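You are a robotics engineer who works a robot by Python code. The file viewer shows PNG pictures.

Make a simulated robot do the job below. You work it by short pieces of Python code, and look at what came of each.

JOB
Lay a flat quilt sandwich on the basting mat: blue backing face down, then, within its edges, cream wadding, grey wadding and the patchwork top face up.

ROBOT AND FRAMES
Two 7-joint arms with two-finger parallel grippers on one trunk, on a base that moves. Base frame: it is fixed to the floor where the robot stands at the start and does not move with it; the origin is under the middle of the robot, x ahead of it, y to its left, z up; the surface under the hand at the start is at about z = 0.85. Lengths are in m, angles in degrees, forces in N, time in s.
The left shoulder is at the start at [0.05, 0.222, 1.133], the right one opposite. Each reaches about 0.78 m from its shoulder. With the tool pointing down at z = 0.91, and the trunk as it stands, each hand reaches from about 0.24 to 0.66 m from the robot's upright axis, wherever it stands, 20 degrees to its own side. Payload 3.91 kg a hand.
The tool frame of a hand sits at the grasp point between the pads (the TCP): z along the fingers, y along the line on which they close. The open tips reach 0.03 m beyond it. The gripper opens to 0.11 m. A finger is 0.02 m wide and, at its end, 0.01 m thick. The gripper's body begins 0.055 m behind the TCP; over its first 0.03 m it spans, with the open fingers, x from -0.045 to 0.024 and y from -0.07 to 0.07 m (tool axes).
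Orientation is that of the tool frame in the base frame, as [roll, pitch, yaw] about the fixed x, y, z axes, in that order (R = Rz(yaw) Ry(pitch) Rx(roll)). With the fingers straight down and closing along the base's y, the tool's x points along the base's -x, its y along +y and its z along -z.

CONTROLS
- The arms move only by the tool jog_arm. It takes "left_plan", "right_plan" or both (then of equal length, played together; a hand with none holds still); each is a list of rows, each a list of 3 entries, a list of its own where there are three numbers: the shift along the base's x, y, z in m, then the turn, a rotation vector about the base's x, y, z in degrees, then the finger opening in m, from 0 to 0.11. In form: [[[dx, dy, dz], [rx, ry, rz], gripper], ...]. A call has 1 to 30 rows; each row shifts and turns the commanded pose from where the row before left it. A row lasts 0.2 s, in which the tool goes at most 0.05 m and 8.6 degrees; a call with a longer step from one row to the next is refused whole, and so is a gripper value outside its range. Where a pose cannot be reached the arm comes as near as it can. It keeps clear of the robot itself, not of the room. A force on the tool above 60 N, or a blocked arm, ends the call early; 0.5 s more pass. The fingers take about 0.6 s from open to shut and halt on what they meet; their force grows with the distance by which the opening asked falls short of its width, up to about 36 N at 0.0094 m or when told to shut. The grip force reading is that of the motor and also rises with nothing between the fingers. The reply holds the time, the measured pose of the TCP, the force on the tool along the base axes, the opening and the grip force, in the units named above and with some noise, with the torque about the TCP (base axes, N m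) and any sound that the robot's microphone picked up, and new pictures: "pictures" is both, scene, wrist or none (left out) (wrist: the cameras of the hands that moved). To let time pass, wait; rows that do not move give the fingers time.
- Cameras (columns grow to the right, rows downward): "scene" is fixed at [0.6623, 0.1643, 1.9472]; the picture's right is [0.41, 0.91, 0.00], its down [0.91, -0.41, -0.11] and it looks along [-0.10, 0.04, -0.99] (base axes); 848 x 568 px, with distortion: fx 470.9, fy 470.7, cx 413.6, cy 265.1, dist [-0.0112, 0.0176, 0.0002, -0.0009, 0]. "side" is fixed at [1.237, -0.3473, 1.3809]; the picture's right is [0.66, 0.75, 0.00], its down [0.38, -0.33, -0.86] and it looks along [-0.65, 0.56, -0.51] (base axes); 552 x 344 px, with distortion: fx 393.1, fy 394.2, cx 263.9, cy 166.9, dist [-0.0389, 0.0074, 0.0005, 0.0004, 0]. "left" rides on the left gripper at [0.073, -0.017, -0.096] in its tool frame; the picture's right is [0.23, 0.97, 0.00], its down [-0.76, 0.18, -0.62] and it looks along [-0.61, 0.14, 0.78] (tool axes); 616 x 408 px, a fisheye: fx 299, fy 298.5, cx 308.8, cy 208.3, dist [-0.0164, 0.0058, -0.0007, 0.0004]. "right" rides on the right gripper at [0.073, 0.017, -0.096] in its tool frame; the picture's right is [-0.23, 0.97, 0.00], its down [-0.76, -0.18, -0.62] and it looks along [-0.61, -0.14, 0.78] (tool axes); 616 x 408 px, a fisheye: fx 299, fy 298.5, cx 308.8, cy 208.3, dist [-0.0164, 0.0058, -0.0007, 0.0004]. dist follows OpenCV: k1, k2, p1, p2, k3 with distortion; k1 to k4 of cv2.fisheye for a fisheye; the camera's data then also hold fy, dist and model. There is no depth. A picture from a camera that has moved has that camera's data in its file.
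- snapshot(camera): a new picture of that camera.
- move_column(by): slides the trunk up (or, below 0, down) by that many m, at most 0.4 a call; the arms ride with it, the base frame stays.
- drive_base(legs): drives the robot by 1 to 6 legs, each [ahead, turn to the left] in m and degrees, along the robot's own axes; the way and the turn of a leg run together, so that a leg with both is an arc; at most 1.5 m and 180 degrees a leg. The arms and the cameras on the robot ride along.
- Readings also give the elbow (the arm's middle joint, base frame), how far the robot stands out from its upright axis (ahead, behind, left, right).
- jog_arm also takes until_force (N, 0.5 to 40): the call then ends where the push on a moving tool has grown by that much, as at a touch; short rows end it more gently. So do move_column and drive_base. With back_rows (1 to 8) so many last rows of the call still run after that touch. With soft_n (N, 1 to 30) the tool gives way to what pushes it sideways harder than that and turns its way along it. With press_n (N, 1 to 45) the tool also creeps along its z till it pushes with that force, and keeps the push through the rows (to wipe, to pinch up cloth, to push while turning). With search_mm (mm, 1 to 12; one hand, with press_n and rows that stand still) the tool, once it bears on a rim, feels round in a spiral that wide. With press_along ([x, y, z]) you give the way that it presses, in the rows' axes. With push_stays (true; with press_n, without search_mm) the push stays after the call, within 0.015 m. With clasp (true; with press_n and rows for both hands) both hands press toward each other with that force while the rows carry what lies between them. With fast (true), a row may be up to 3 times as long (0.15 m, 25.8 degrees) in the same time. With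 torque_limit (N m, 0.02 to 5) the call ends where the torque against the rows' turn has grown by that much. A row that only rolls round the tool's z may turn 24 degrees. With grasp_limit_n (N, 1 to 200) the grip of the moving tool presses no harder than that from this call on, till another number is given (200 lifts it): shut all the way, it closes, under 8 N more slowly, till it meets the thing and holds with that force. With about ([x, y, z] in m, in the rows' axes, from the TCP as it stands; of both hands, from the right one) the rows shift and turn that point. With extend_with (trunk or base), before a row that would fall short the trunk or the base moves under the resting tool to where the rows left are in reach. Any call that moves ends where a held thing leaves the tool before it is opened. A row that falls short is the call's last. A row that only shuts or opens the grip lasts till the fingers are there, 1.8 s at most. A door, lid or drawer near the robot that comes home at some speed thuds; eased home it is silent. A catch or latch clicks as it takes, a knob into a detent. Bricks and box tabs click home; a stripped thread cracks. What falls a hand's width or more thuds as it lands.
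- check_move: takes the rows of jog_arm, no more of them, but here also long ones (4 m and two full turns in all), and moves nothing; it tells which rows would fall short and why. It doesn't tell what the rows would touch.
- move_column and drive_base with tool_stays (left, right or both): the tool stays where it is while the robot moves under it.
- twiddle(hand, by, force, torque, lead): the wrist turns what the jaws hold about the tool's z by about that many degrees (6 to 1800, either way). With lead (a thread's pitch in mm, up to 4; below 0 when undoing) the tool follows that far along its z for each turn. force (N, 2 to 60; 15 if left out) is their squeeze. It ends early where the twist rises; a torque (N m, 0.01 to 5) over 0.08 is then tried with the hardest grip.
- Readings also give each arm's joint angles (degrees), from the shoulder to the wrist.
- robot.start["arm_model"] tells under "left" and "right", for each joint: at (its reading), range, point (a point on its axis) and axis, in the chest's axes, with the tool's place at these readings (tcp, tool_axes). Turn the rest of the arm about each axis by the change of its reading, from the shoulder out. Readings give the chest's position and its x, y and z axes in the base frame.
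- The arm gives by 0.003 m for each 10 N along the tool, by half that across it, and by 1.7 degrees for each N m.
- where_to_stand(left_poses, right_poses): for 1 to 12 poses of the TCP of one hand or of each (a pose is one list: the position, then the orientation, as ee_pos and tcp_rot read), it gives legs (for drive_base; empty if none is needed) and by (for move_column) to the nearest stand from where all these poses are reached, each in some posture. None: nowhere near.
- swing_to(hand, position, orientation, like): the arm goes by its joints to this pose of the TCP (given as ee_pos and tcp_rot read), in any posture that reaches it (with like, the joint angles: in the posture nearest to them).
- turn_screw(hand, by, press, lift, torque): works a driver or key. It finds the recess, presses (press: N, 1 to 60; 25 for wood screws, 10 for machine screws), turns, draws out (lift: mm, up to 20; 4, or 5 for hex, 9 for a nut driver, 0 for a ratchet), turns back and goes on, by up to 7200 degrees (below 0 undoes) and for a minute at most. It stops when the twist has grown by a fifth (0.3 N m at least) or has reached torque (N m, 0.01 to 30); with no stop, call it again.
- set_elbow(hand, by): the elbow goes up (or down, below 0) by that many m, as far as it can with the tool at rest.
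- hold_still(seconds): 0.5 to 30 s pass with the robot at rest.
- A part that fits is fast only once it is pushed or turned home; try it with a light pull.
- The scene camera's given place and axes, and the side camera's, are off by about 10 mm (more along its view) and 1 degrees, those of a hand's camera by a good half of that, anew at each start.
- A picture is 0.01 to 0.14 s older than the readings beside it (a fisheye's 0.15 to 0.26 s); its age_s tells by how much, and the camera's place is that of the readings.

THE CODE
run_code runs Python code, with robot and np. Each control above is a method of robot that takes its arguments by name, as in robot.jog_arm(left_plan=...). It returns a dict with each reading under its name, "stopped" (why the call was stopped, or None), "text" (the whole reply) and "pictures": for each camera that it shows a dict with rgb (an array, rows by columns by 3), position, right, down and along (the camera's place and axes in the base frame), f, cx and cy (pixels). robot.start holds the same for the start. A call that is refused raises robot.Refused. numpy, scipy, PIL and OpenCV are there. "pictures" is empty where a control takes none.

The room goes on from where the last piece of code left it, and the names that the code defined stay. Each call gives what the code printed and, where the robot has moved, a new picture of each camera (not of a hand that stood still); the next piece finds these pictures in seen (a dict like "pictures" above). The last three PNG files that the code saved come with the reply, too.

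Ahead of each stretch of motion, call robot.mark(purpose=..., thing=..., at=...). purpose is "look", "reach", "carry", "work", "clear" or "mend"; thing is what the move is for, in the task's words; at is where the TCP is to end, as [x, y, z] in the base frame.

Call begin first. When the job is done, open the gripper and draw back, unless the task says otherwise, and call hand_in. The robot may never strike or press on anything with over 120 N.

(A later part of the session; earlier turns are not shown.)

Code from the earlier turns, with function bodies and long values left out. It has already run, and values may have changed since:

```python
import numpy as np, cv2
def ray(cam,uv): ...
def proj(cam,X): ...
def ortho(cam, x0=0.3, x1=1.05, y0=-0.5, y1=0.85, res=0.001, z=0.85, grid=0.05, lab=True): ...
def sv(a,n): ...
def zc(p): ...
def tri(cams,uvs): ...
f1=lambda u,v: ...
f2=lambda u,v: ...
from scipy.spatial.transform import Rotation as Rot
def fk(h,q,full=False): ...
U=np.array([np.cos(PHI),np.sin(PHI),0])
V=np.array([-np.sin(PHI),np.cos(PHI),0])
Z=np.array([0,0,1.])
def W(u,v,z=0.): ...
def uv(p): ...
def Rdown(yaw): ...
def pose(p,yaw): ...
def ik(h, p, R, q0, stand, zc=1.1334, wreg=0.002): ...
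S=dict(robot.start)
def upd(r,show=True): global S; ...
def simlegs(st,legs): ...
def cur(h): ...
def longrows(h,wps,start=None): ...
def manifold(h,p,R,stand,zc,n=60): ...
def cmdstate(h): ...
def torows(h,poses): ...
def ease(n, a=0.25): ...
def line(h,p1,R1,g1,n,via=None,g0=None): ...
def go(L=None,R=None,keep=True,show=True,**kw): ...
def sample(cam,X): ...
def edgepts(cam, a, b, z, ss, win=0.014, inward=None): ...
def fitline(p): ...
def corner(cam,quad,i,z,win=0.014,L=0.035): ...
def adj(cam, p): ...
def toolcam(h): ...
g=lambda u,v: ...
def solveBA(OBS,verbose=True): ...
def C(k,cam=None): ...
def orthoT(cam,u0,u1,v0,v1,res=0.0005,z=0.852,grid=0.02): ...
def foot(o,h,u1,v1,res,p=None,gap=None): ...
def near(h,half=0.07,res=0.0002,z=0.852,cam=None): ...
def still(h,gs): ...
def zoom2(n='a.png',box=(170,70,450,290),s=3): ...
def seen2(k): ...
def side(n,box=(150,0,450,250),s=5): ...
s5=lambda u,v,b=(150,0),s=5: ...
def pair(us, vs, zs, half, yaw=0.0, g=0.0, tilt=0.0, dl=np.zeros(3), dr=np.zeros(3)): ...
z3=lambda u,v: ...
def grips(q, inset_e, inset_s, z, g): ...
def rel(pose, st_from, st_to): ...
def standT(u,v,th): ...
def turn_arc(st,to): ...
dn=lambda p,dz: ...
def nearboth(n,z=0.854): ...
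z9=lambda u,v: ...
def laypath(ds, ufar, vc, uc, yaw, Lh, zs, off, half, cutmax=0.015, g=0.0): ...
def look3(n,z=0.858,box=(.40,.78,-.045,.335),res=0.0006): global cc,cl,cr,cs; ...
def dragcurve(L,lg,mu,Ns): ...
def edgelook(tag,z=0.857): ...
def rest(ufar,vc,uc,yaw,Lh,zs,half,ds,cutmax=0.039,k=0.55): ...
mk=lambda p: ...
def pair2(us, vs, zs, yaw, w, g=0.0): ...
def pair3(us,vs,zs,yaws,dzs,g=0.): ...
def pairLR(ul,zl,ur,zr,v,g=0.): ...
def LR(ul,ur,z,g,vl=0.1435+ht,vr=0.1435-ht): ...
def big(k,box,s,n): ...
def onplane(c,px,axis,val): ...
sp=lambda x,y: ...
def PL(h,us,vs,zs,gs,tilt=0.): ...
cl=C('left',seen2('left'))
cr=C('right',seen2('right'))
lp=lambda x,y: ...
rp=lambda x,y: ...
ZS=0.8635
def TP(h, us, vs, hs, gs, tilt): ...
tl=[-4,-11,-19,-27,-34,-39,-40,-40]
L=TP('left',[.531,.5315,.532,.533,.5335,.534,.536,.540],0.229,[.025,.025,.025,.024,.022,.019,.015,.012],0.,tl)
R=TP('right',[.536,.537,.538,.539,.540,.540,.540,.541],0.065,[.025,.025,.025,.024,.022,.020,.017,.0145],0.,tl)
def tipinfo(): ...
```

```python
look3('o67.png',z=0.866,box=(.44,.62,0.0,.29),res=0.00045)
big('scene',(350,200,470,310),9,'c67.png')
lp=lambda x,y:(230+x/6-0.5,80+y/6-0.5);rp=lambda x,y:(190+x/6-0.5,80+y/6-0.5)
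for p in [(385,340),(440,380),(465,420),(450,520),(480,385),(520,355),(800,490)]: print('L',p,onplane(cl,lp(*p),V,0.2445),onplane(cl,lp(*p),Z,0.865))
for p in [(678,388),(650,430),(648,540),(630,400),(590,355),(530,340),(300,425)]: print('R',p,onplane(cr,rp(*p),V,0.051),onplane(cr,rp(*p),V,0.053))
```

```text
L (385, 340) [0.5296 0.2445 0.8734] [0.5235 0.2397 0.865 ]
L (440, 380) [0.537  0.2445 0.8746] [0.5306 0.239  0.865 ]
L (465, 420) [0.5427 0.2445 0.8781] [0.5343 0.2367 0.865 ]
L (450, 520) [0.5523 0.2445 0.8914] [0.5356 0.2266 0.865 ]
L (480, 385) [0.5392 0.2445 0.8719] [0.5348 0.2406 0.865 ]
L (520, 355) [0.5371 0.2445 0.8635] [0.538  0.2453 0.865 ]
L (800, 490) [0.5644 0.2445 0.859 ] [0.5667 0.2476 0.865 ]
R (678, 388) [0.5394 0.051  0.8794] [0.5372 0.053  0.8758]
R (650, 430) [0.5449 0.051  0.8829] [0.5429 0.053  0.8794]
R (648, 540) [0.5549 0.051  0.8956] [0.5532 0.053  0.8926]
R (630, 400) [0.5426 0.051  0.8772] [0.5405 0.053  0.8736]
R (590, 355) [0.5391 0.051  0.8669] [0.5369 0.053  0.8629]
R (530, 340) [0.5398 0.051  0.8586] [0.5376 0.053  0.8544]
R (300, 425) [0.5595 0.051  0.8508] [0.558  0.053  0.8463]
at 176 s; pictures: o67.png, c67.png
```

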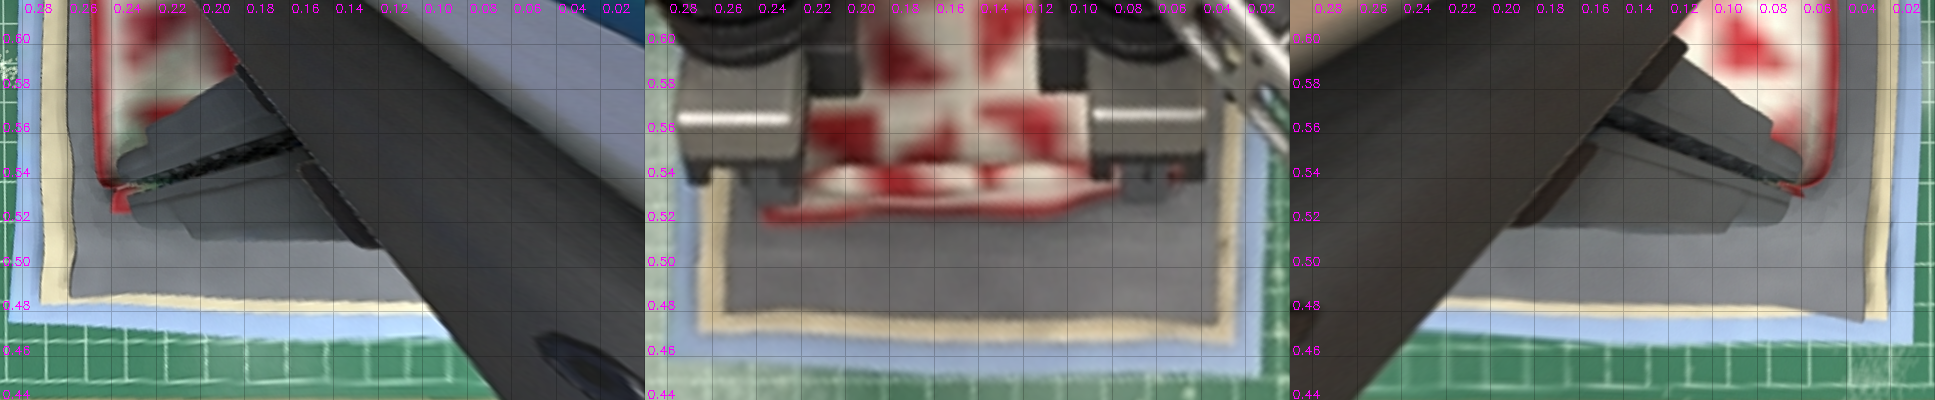

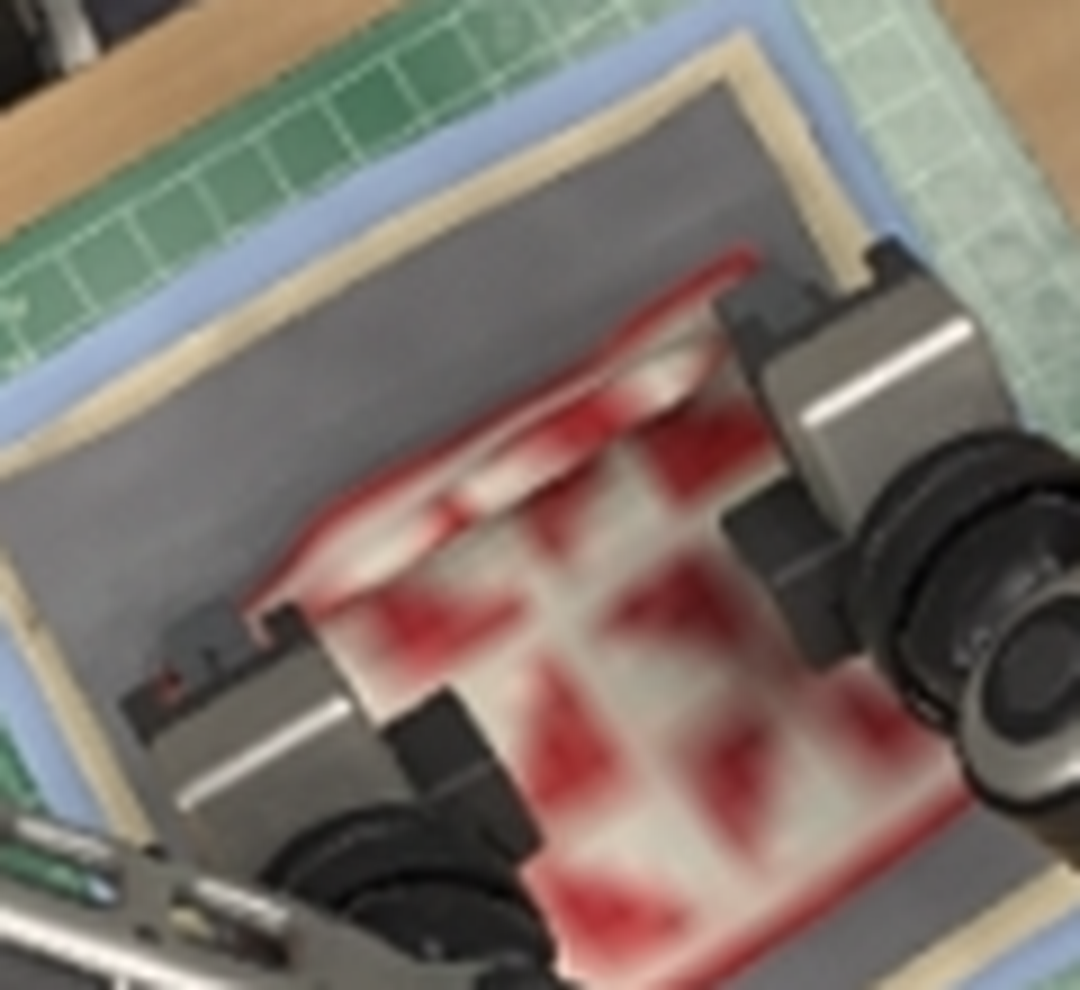

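```python
tl=np.array([-37,-31,-24,-17,-10,-4,0])
L=TP('left',[.540,.539,.537,.5345,.532,.5295,.528],0.229,[.0112,.0098,.0083,.0068,.0055,.0043,.0035],0.,tl)
# right: path of the front finger's inner tip corner
gf=np.array([0.016,0.032,0.044,0.05,0.05,0.05,0.05]);uf=np.array([.542,.545,.550,.555,.559,.561,.562]);hf=np.array([.014,.014,.014,.014,.015,.016,.016])
a=np.radians(-tl)
R=TP('right',uf-gf/2*np.cos(a),0.066,hf+gf/2*np.sin(a),gf,tl)
robot.mark(purpose='mend',thing='patchwork top',at=list(L[-1][0]))
go(L,R);tipinfo()
big('left',(230,80,420,250),6,'l68.png');big('right',(190,90,380,290),6,'r68.png');big('side',(195,125,295,185),14,'s68.png')
```

```text
t 178.0 stopped None base [0.1369, 0.2432, -3.1] chest [0.1342, 0.2476, 1.1405]
  left [0.4973 0.2892 0.8978] uv [0.5276 0.2292] rot [179.6, 0.1, 96.6] F [1.0, 0.7, 3.2] gap 0.0022 11.9 q [82.8, 28.4, -92.7, 114.0, 81.3, -87.0, 5.6]
  right [0.5268 0.1299 0.9094] uv [0.5384 0.0676] rot [-179.7, 0.0, -83.1] F [0.3, 0.0, -0.5] gap 0.0497 0.1 q [92.9, 33.1, -101.3, 109.5, 88.8, -79.8, -23.7]
["left joints allow a turn about the tool's z of: [170.0, -170.0]", "right joints allow a turn about the tool's z of: [190.0, -140.0]", 'stops so far: 1']
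left tip [0.5279 0.2292] 0.8678
right tip [0.5385 0.0676] 0.8794
at 178 s; pictures: scene, right, left, side, l68.png, r68.png, s68.png
```

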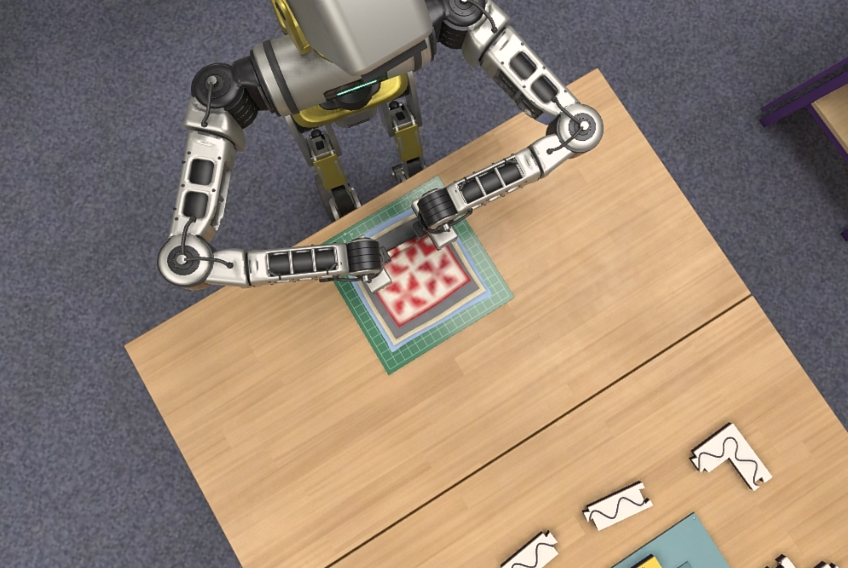

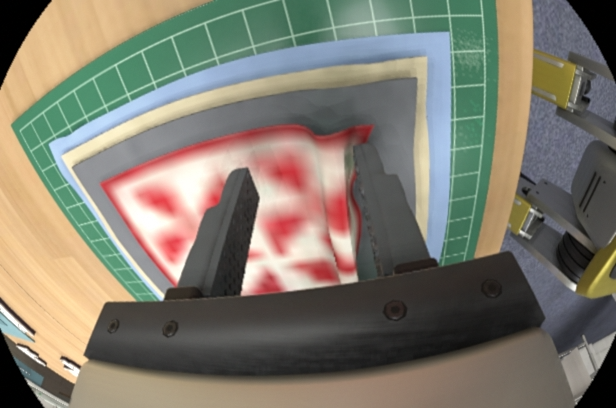

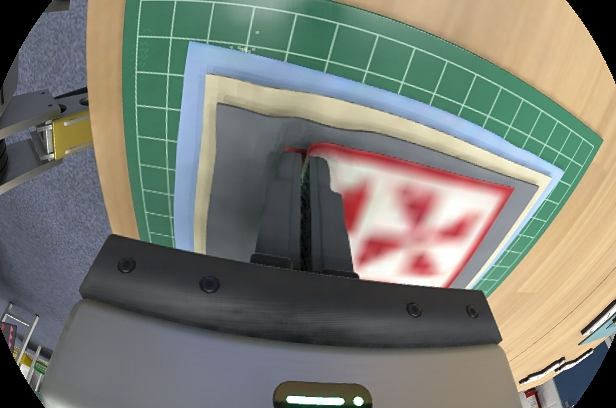

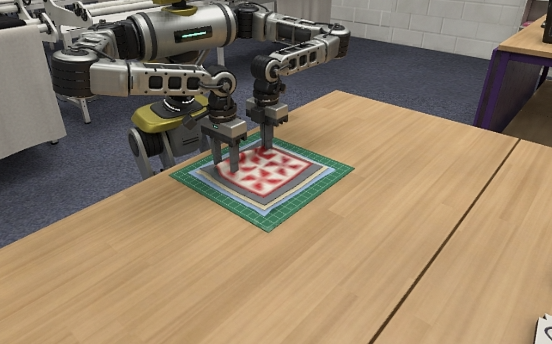

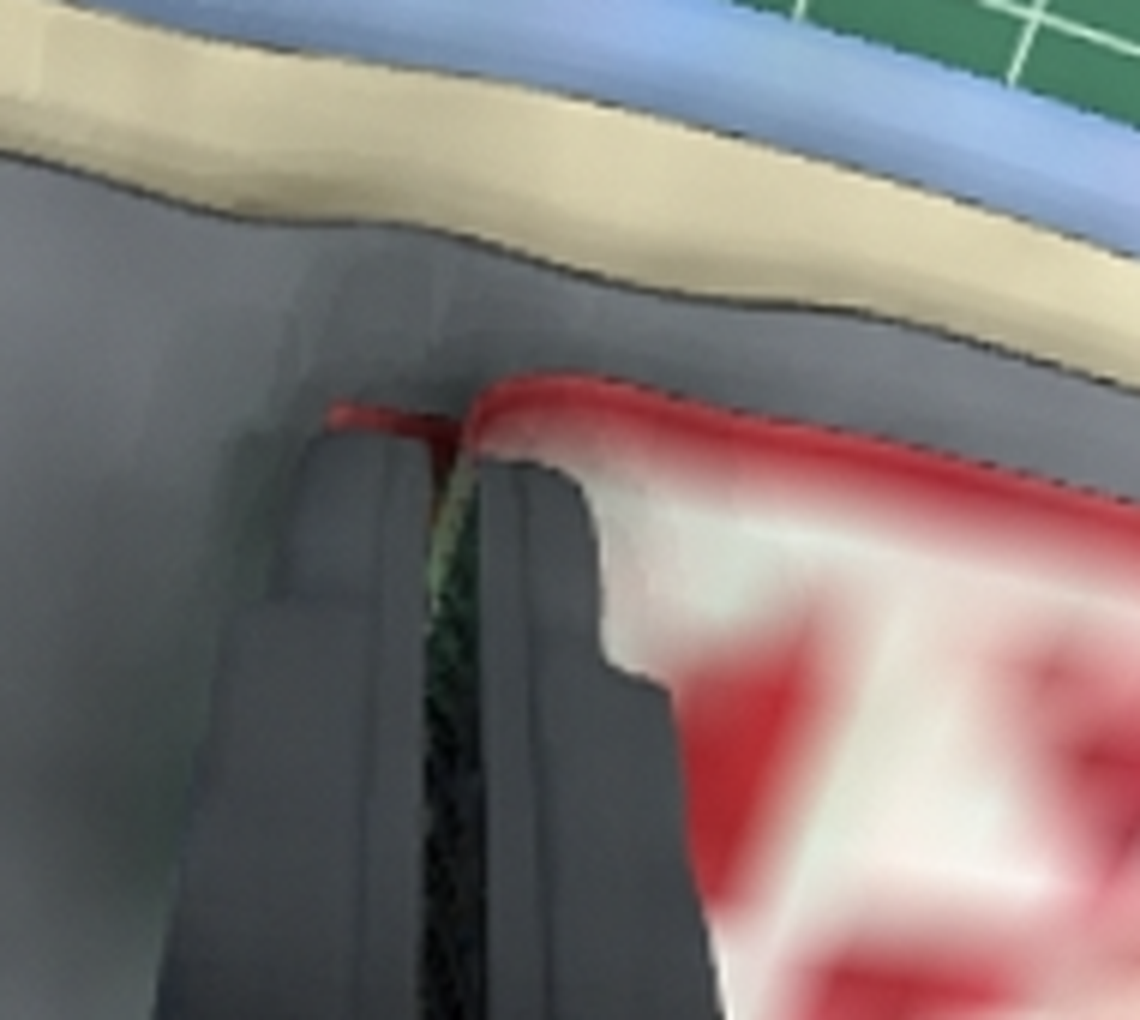

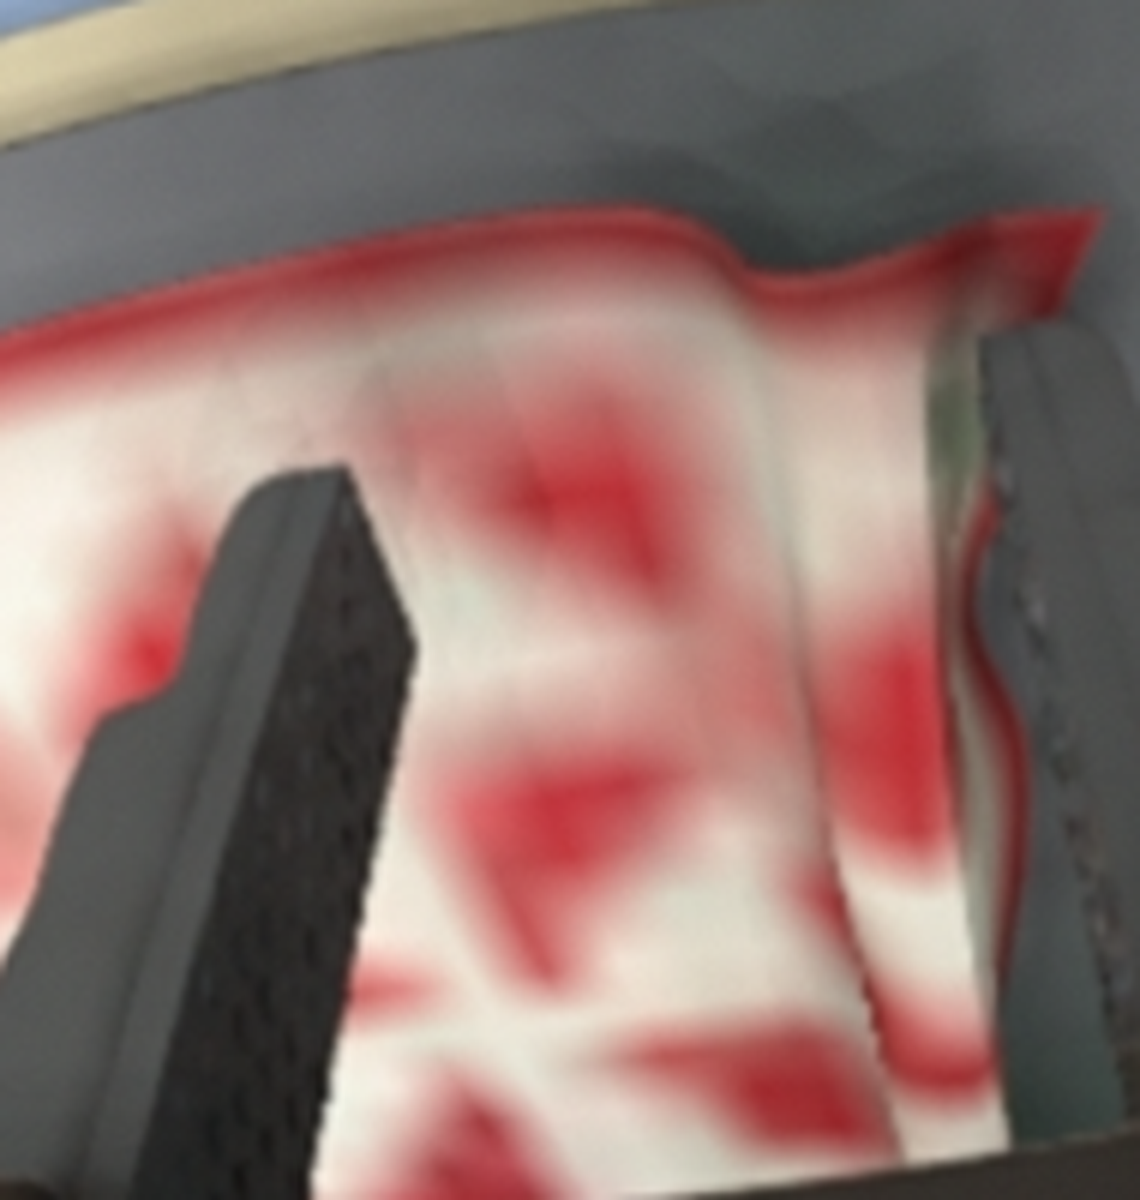

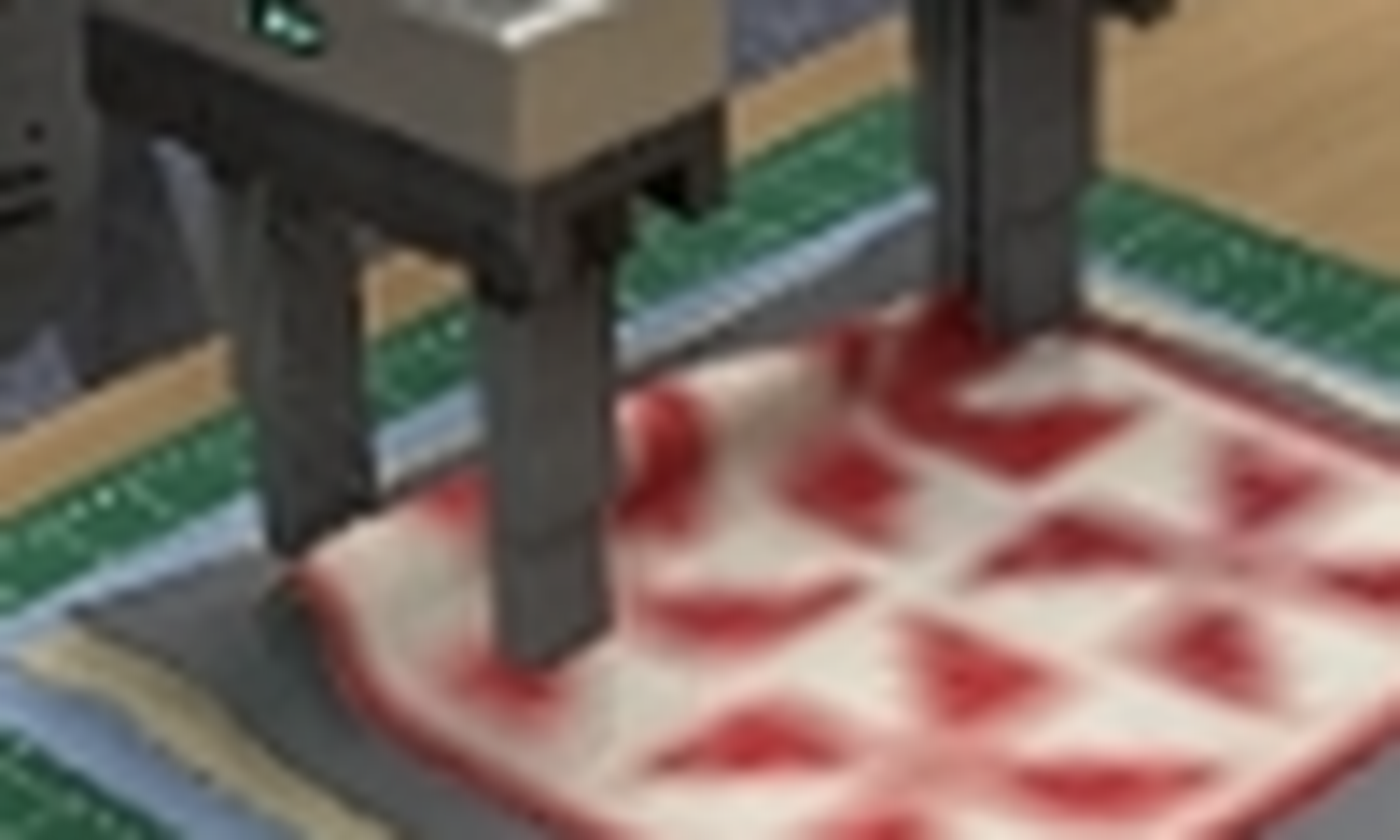

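```python
look3('o69.png',z=0.865,box=(.44,.70,0.0,.29),res=0.00045)
rp=lambda x,y:(190+x/6-0.5,90+y/6-0.5)
for p in [(1105,208),(1060,310),(990,218),(930,238),(800,275),(740,250),(640,208),(995,500),(965,590),(1025,760),(1005,950)]: print('R',p,onplane(cr,rp(*p),V,0.050),onplane(cr,rp(*p),Z,0.865))
for p in [(925,400),(940,700),(970,950),(1000,1130)]: print('crest',p,onplane(cr,rp(*p),Z,0.878))
lp=lambda x,y:(230+x/6-0.5,80+y/6-0.5)
for p in [(335,403),(430,412),(570,375)]: print('L',p,onplane(cl,lp(*p),Z,0.866))
```

```text
R (1105, 208) [0.4998 0.05   0.8731] [0.4987 0.0537 0.865 ]
R (1060, 310) [0.5061 0.05   0.8895] [0.5037 0.0627 0.865 ]
R (990, 218) [0.5089 0.05   0.8714] [0.5085 0.0529 0.865 ]
R (930, 238) [0.514  0.05   0.8732] [0.5138 0.0537 0.865 ]
R (800, 275) [0.5247 0.05   0.8757] [0.5253 0.055  0.865 ]
R (740, 250) [0.5294 0.05   0.8686] [0.5298 0.0516 0.865 ]
R (640, 208) [0.5385 0.05   0.8548] [0.5371 0.0459 0.865 ]
R (995, 500) [0.5138 0.05   0.9128] [0.5121 0.081  0.865 ]
R (965, 590) [0.5166 0.05   0.9215] [0.5162 0.0906 0.865 ]
R (1025, 760) [0.5152 0.05   0.9368] [0.513  0.1131 0.865 ]
R (1005, 950) [0.5176 0.05   0.9494] [0.5182 0.1411 0.865 ]
crest (925, 400) [0.5168 0.0619 0.878 ]
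crest (940, 700) [0.5202 0.0929 0.878 ]
crest (970, 950) [0.5217 0.1262 0.878 ]
crest (1000, 1130) [0.5219 0.1575 0.878 ]
L (335, 403) [0.5171 0.2416 0.866 ]
L (430, 412) [0.525  0.2425 0.866 ]
L (570, 375) [0.5356 0.2485 0.866 ]
at 178 s; pictures: o69.png
```

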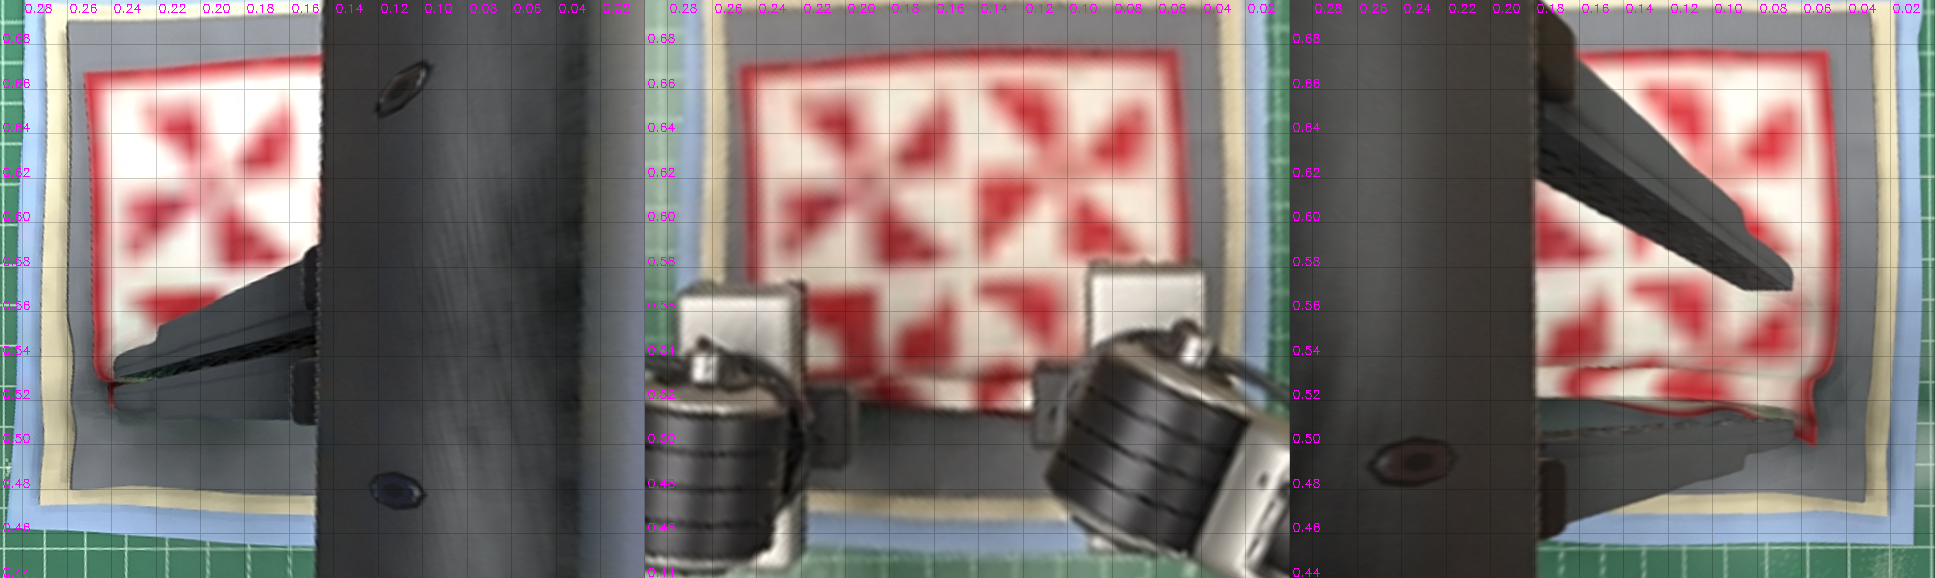

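```python
R=TP('right',[.5372,.5372,.537],[.064,.0622,.062],[.013,.008,.0045],0.05,0.)
robot.mark(purpose='mend',thing='patchwork top',at=list(R[-1][0]))
go(None,R)
go(still('left',[0.0]*4),still('right',[0.05]*4),keep=False,press_n=4);CMD={}
tipinfo()
big('left',(230,80,420,250),6,'l70.png');big('right',(200,90,400,290),6,'r70.png');big('side',(195,125,295,185),14,'s70.png')
```

```text
t 179.2 stopped None base [0.1369, 0.2432, -3.1] chest [0.1341, 0.2475, 1.1405]
  left [0.4972 0.2892 0.8982] uv [0.5275 0.2292] rot [179.7, 0.0, 96.7] F [0.1, 0.6, 3.1] gap 0.0022 11.8 q [82.8, 28.3, -92.7, 113.8, 81.4, -87.0, 5.6]
  right [0.5283 0.125  0.8969] uv [0.5393 0.0625] rot [-179.9, 0.0, -83.2] F [-0.2, 0.1, -1.2] gap 0.0497 0.1 q [91.5, 33.5, -102.1, 108.9, 87.5, -78.9, -24.5]
["right joints allow a turn about the tool's z of: [190.0, -140.0]", 'stops so far: 1']
t 180.4 stopped None base [0.1369, 0.2432, -3.1] chest [0.134, 0.2475, 1.1405]
  left [0.4973 0.2895 0.8977] uv [0.5277 0.2295] rot [179.7, 0.0, 96.7] F [0.1, -0.1, 5.0] gap 0.0022 11.9 q [82.7, 28.3, -92.7, 113.8, 81.3, -87.0, 5.5]
  right [0.5288 0.1262 0.8916] uv [0.5399 0.0636] rot [-179.8, 0.0, -83.2] F [-0.4, -0.8, 1.6] gap 0.0497 0.0 q [90.9, 33.4, -102.4, 108.8, 86.7, -78.4, -24.3]
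["left joints allow a turn about the tool's z of: [170.0, -170.0]", "right joints allow a turn about the tool's z of: [190.0, -140.0]", 'stops so far: 1']
left tip [0.5278 0.2295] 0.8677
right tip [0.54   0.0636] 0.8616
at 181 s; pictures: scene, right, side, l70.png, r70.png, s70.png
```

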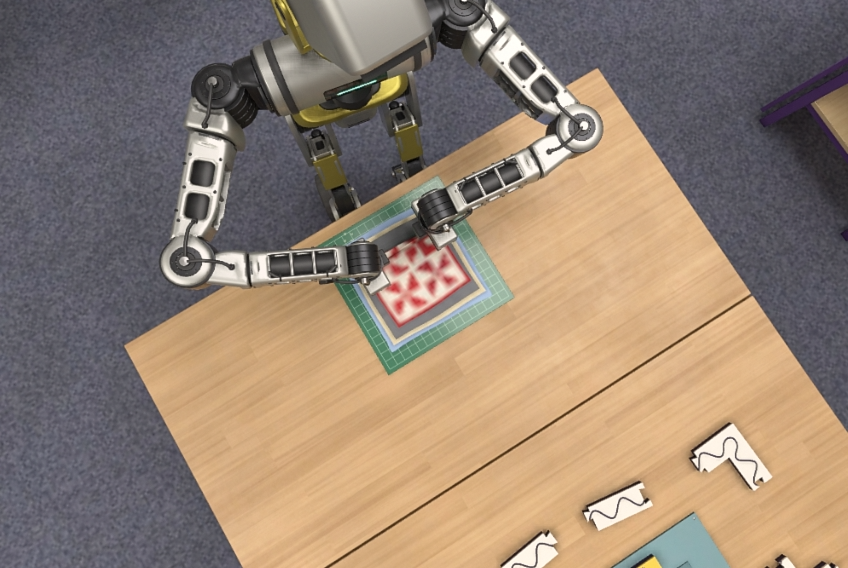

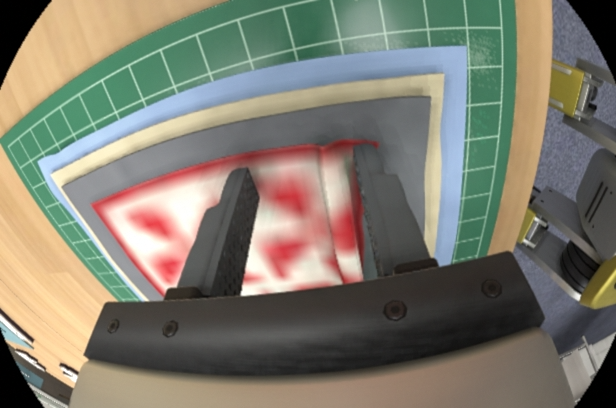

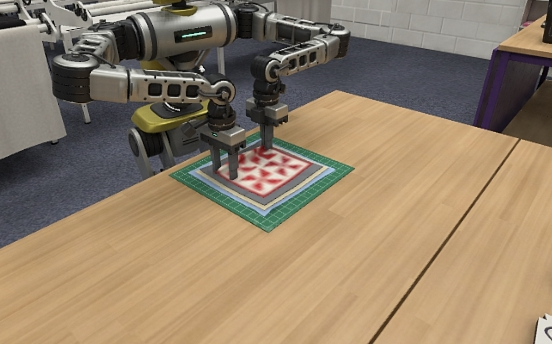

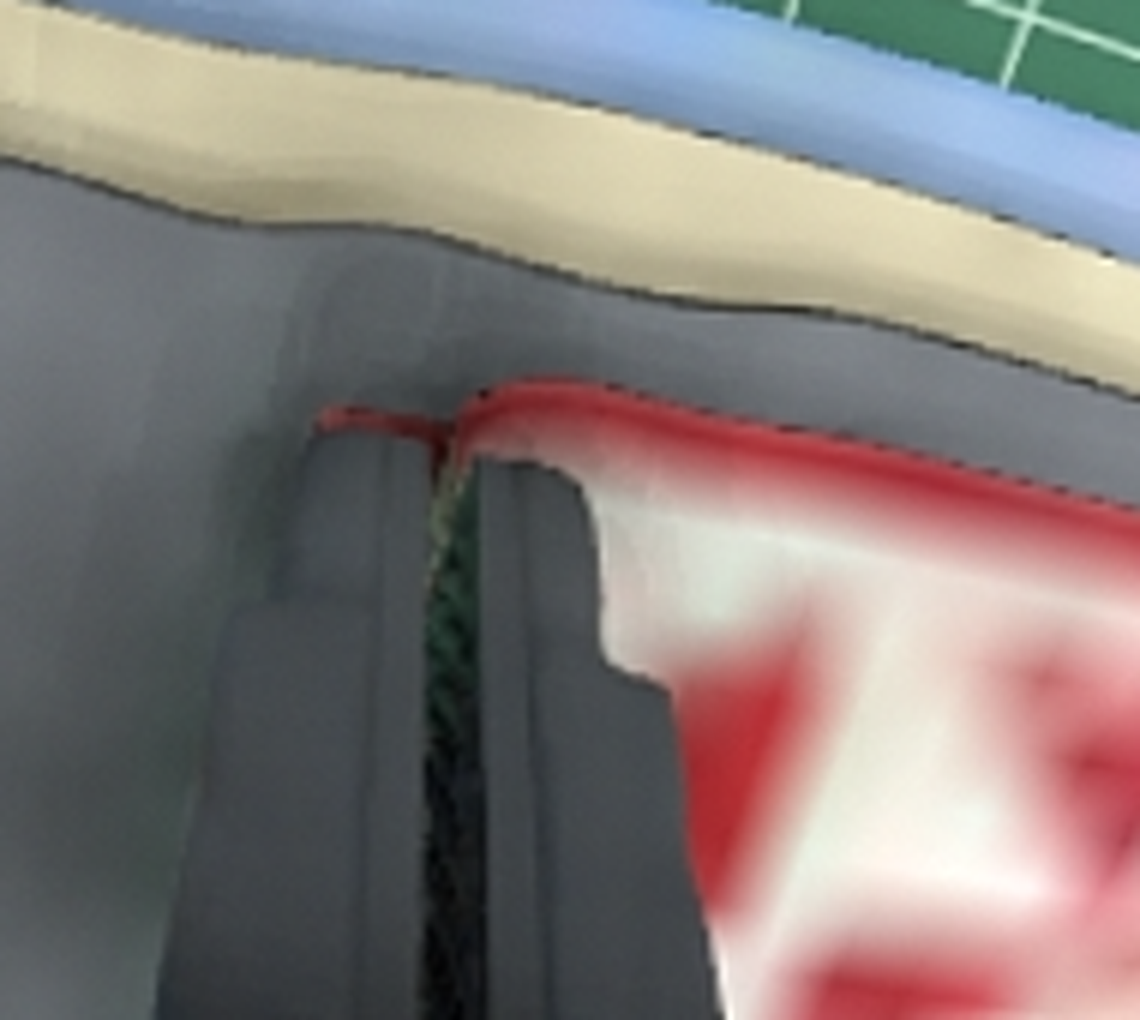

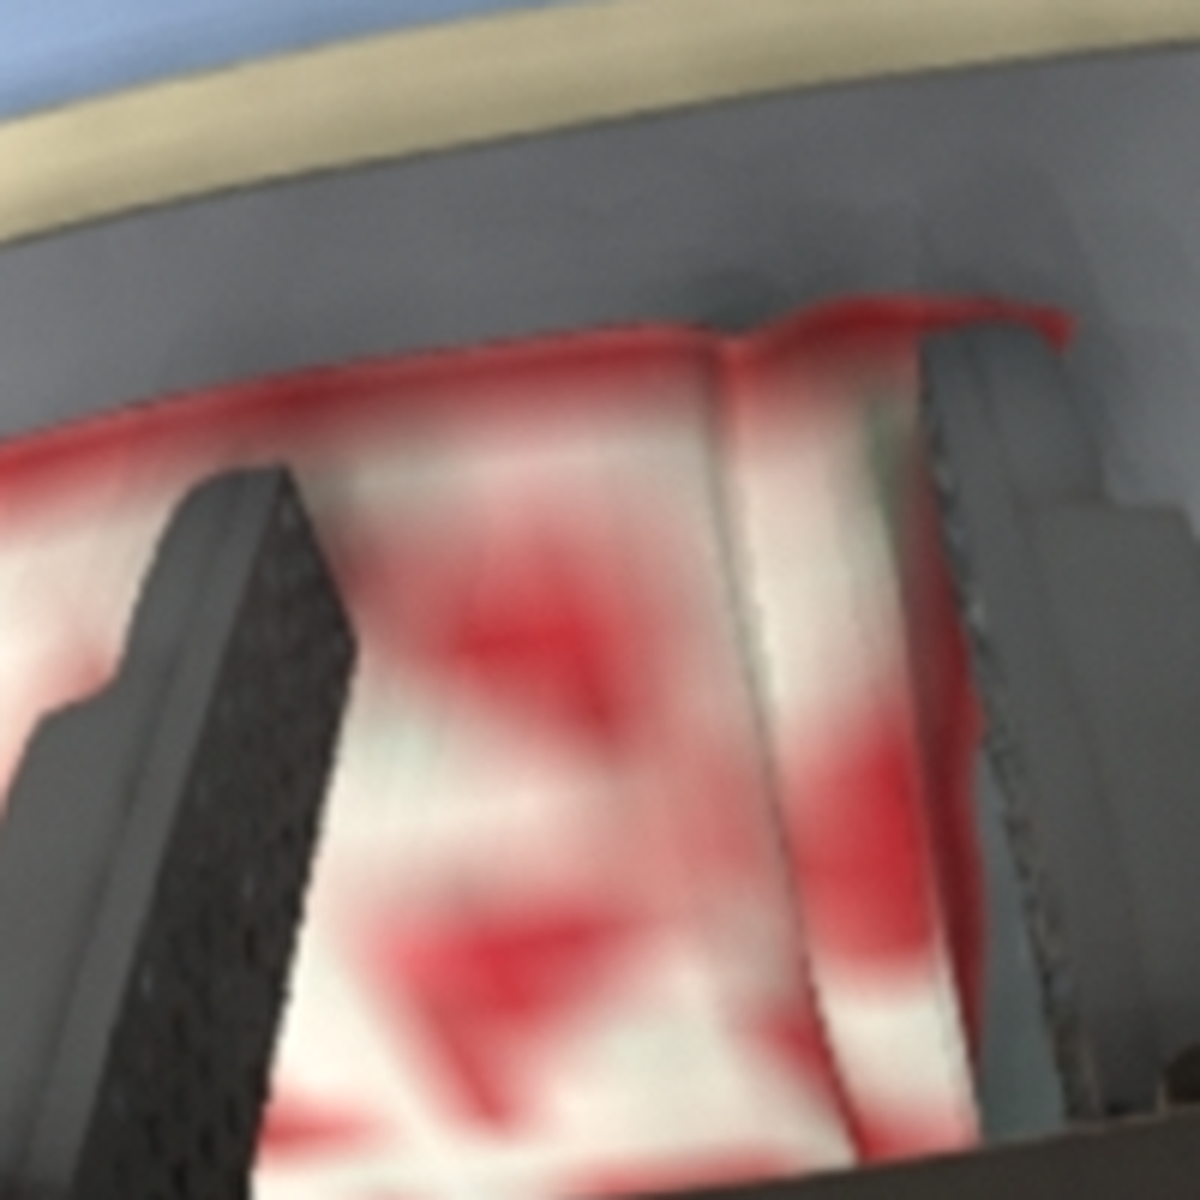

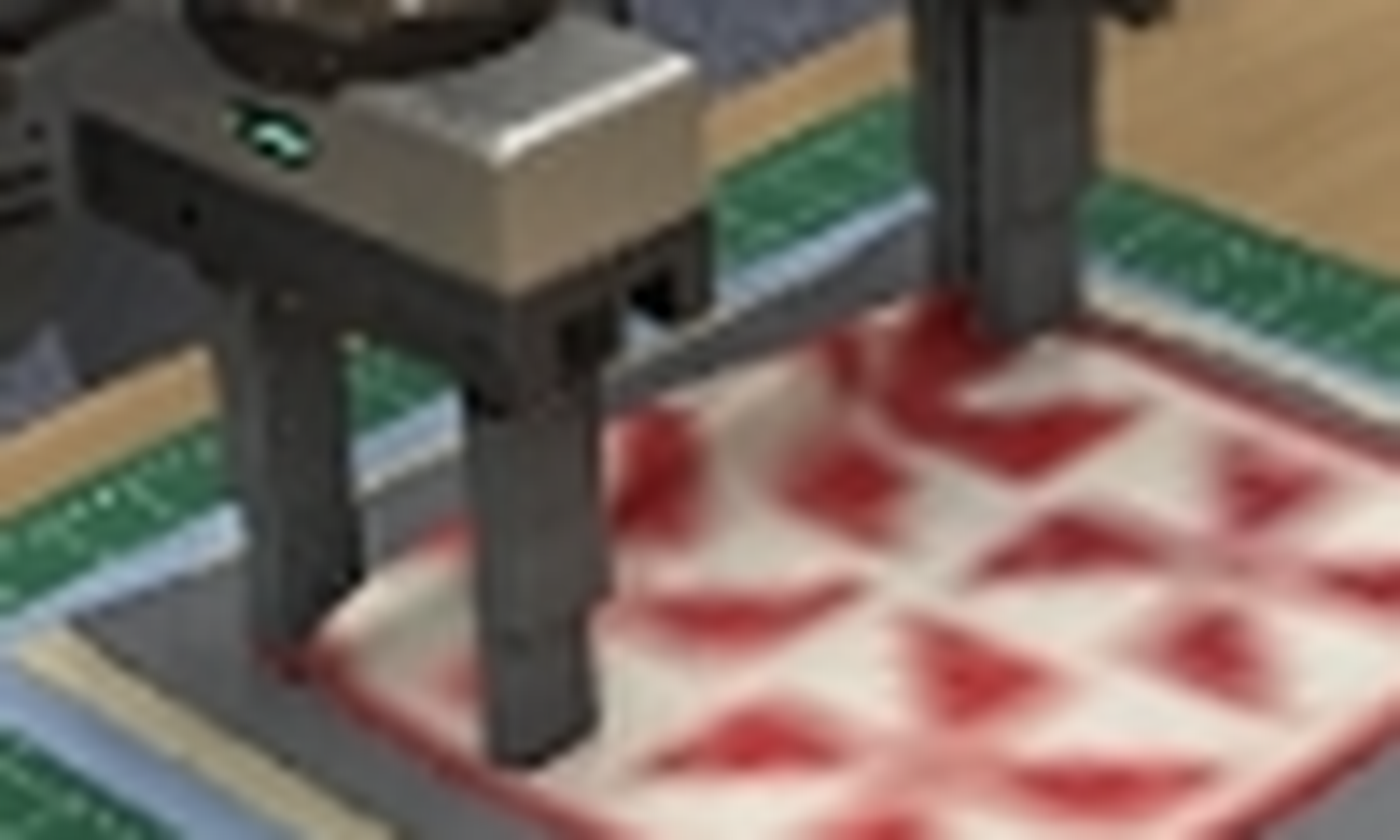

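```python
def rel(h,dus,gs,dvs=0.,dzs=0.):
    p,Rr,_=cmdstate(h);dus,gs,dvs,dzs=np.broadcast_arrays(dus,gs,dvs,dzs)
    return [(p+U*a+V*b+Z*c,Rr,float(g)) for a,g,b,c in zip(dus,gs,dvs,dzs)]
robot.mark(purpose='mend',thing='patchwork top',at=list(W(0.534,0.2295,0.892)))
go(rel('left',[.002,.0055,.007,.007,.007],[.009,.015,.015,.015,.015]),rel('right',[0]*5,0.05),keep=False,press_n=4);CMD={}
tipinfo()
big('left',(230,80,420,250),6,'l71.png');big('right',(200,90,400,290),6,'r71.png');big('side',(195,125,295,185),14,'s71.png')
```

```text
t 181.9 stopped None base [0.1369, 0.2432, -3.1] chest [0.134, 0.2475, 1.1405]
  left [0.5046 0.2896 0.8932] uv [0.5349 0.2288] rot [179.8, -0.1, 96.7] F [-0.3, 0.0, 0.5] gap 0.0153 0.1 q [82.3, 28.1, -92.8, 112.2, 81.2, -86.7, 4.2]
  right [0.527  0.1245 0.891 ] uv [0.5379 0.0622] rot [-179.8, 0.0, -83.2] F [-1.0, 0.0, 3.8] gap 0.0497 0.0 q [90.7, 33.4, -102.5, 108.7, 86.5, -78.3, -24.3]
["left joints allow a turn about the tool's z of: [170.0, -170.0]", "right joints allow a turn about the tool's z of: [200.0, -140.0]", 'stops so far: 1']
left tip [0.535  0.2288] 0.8632
right tip [0.538  0.0622] 0.861
at 182 s; pictures: scene, left, side, l71.png, r71.png, s71.png
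```

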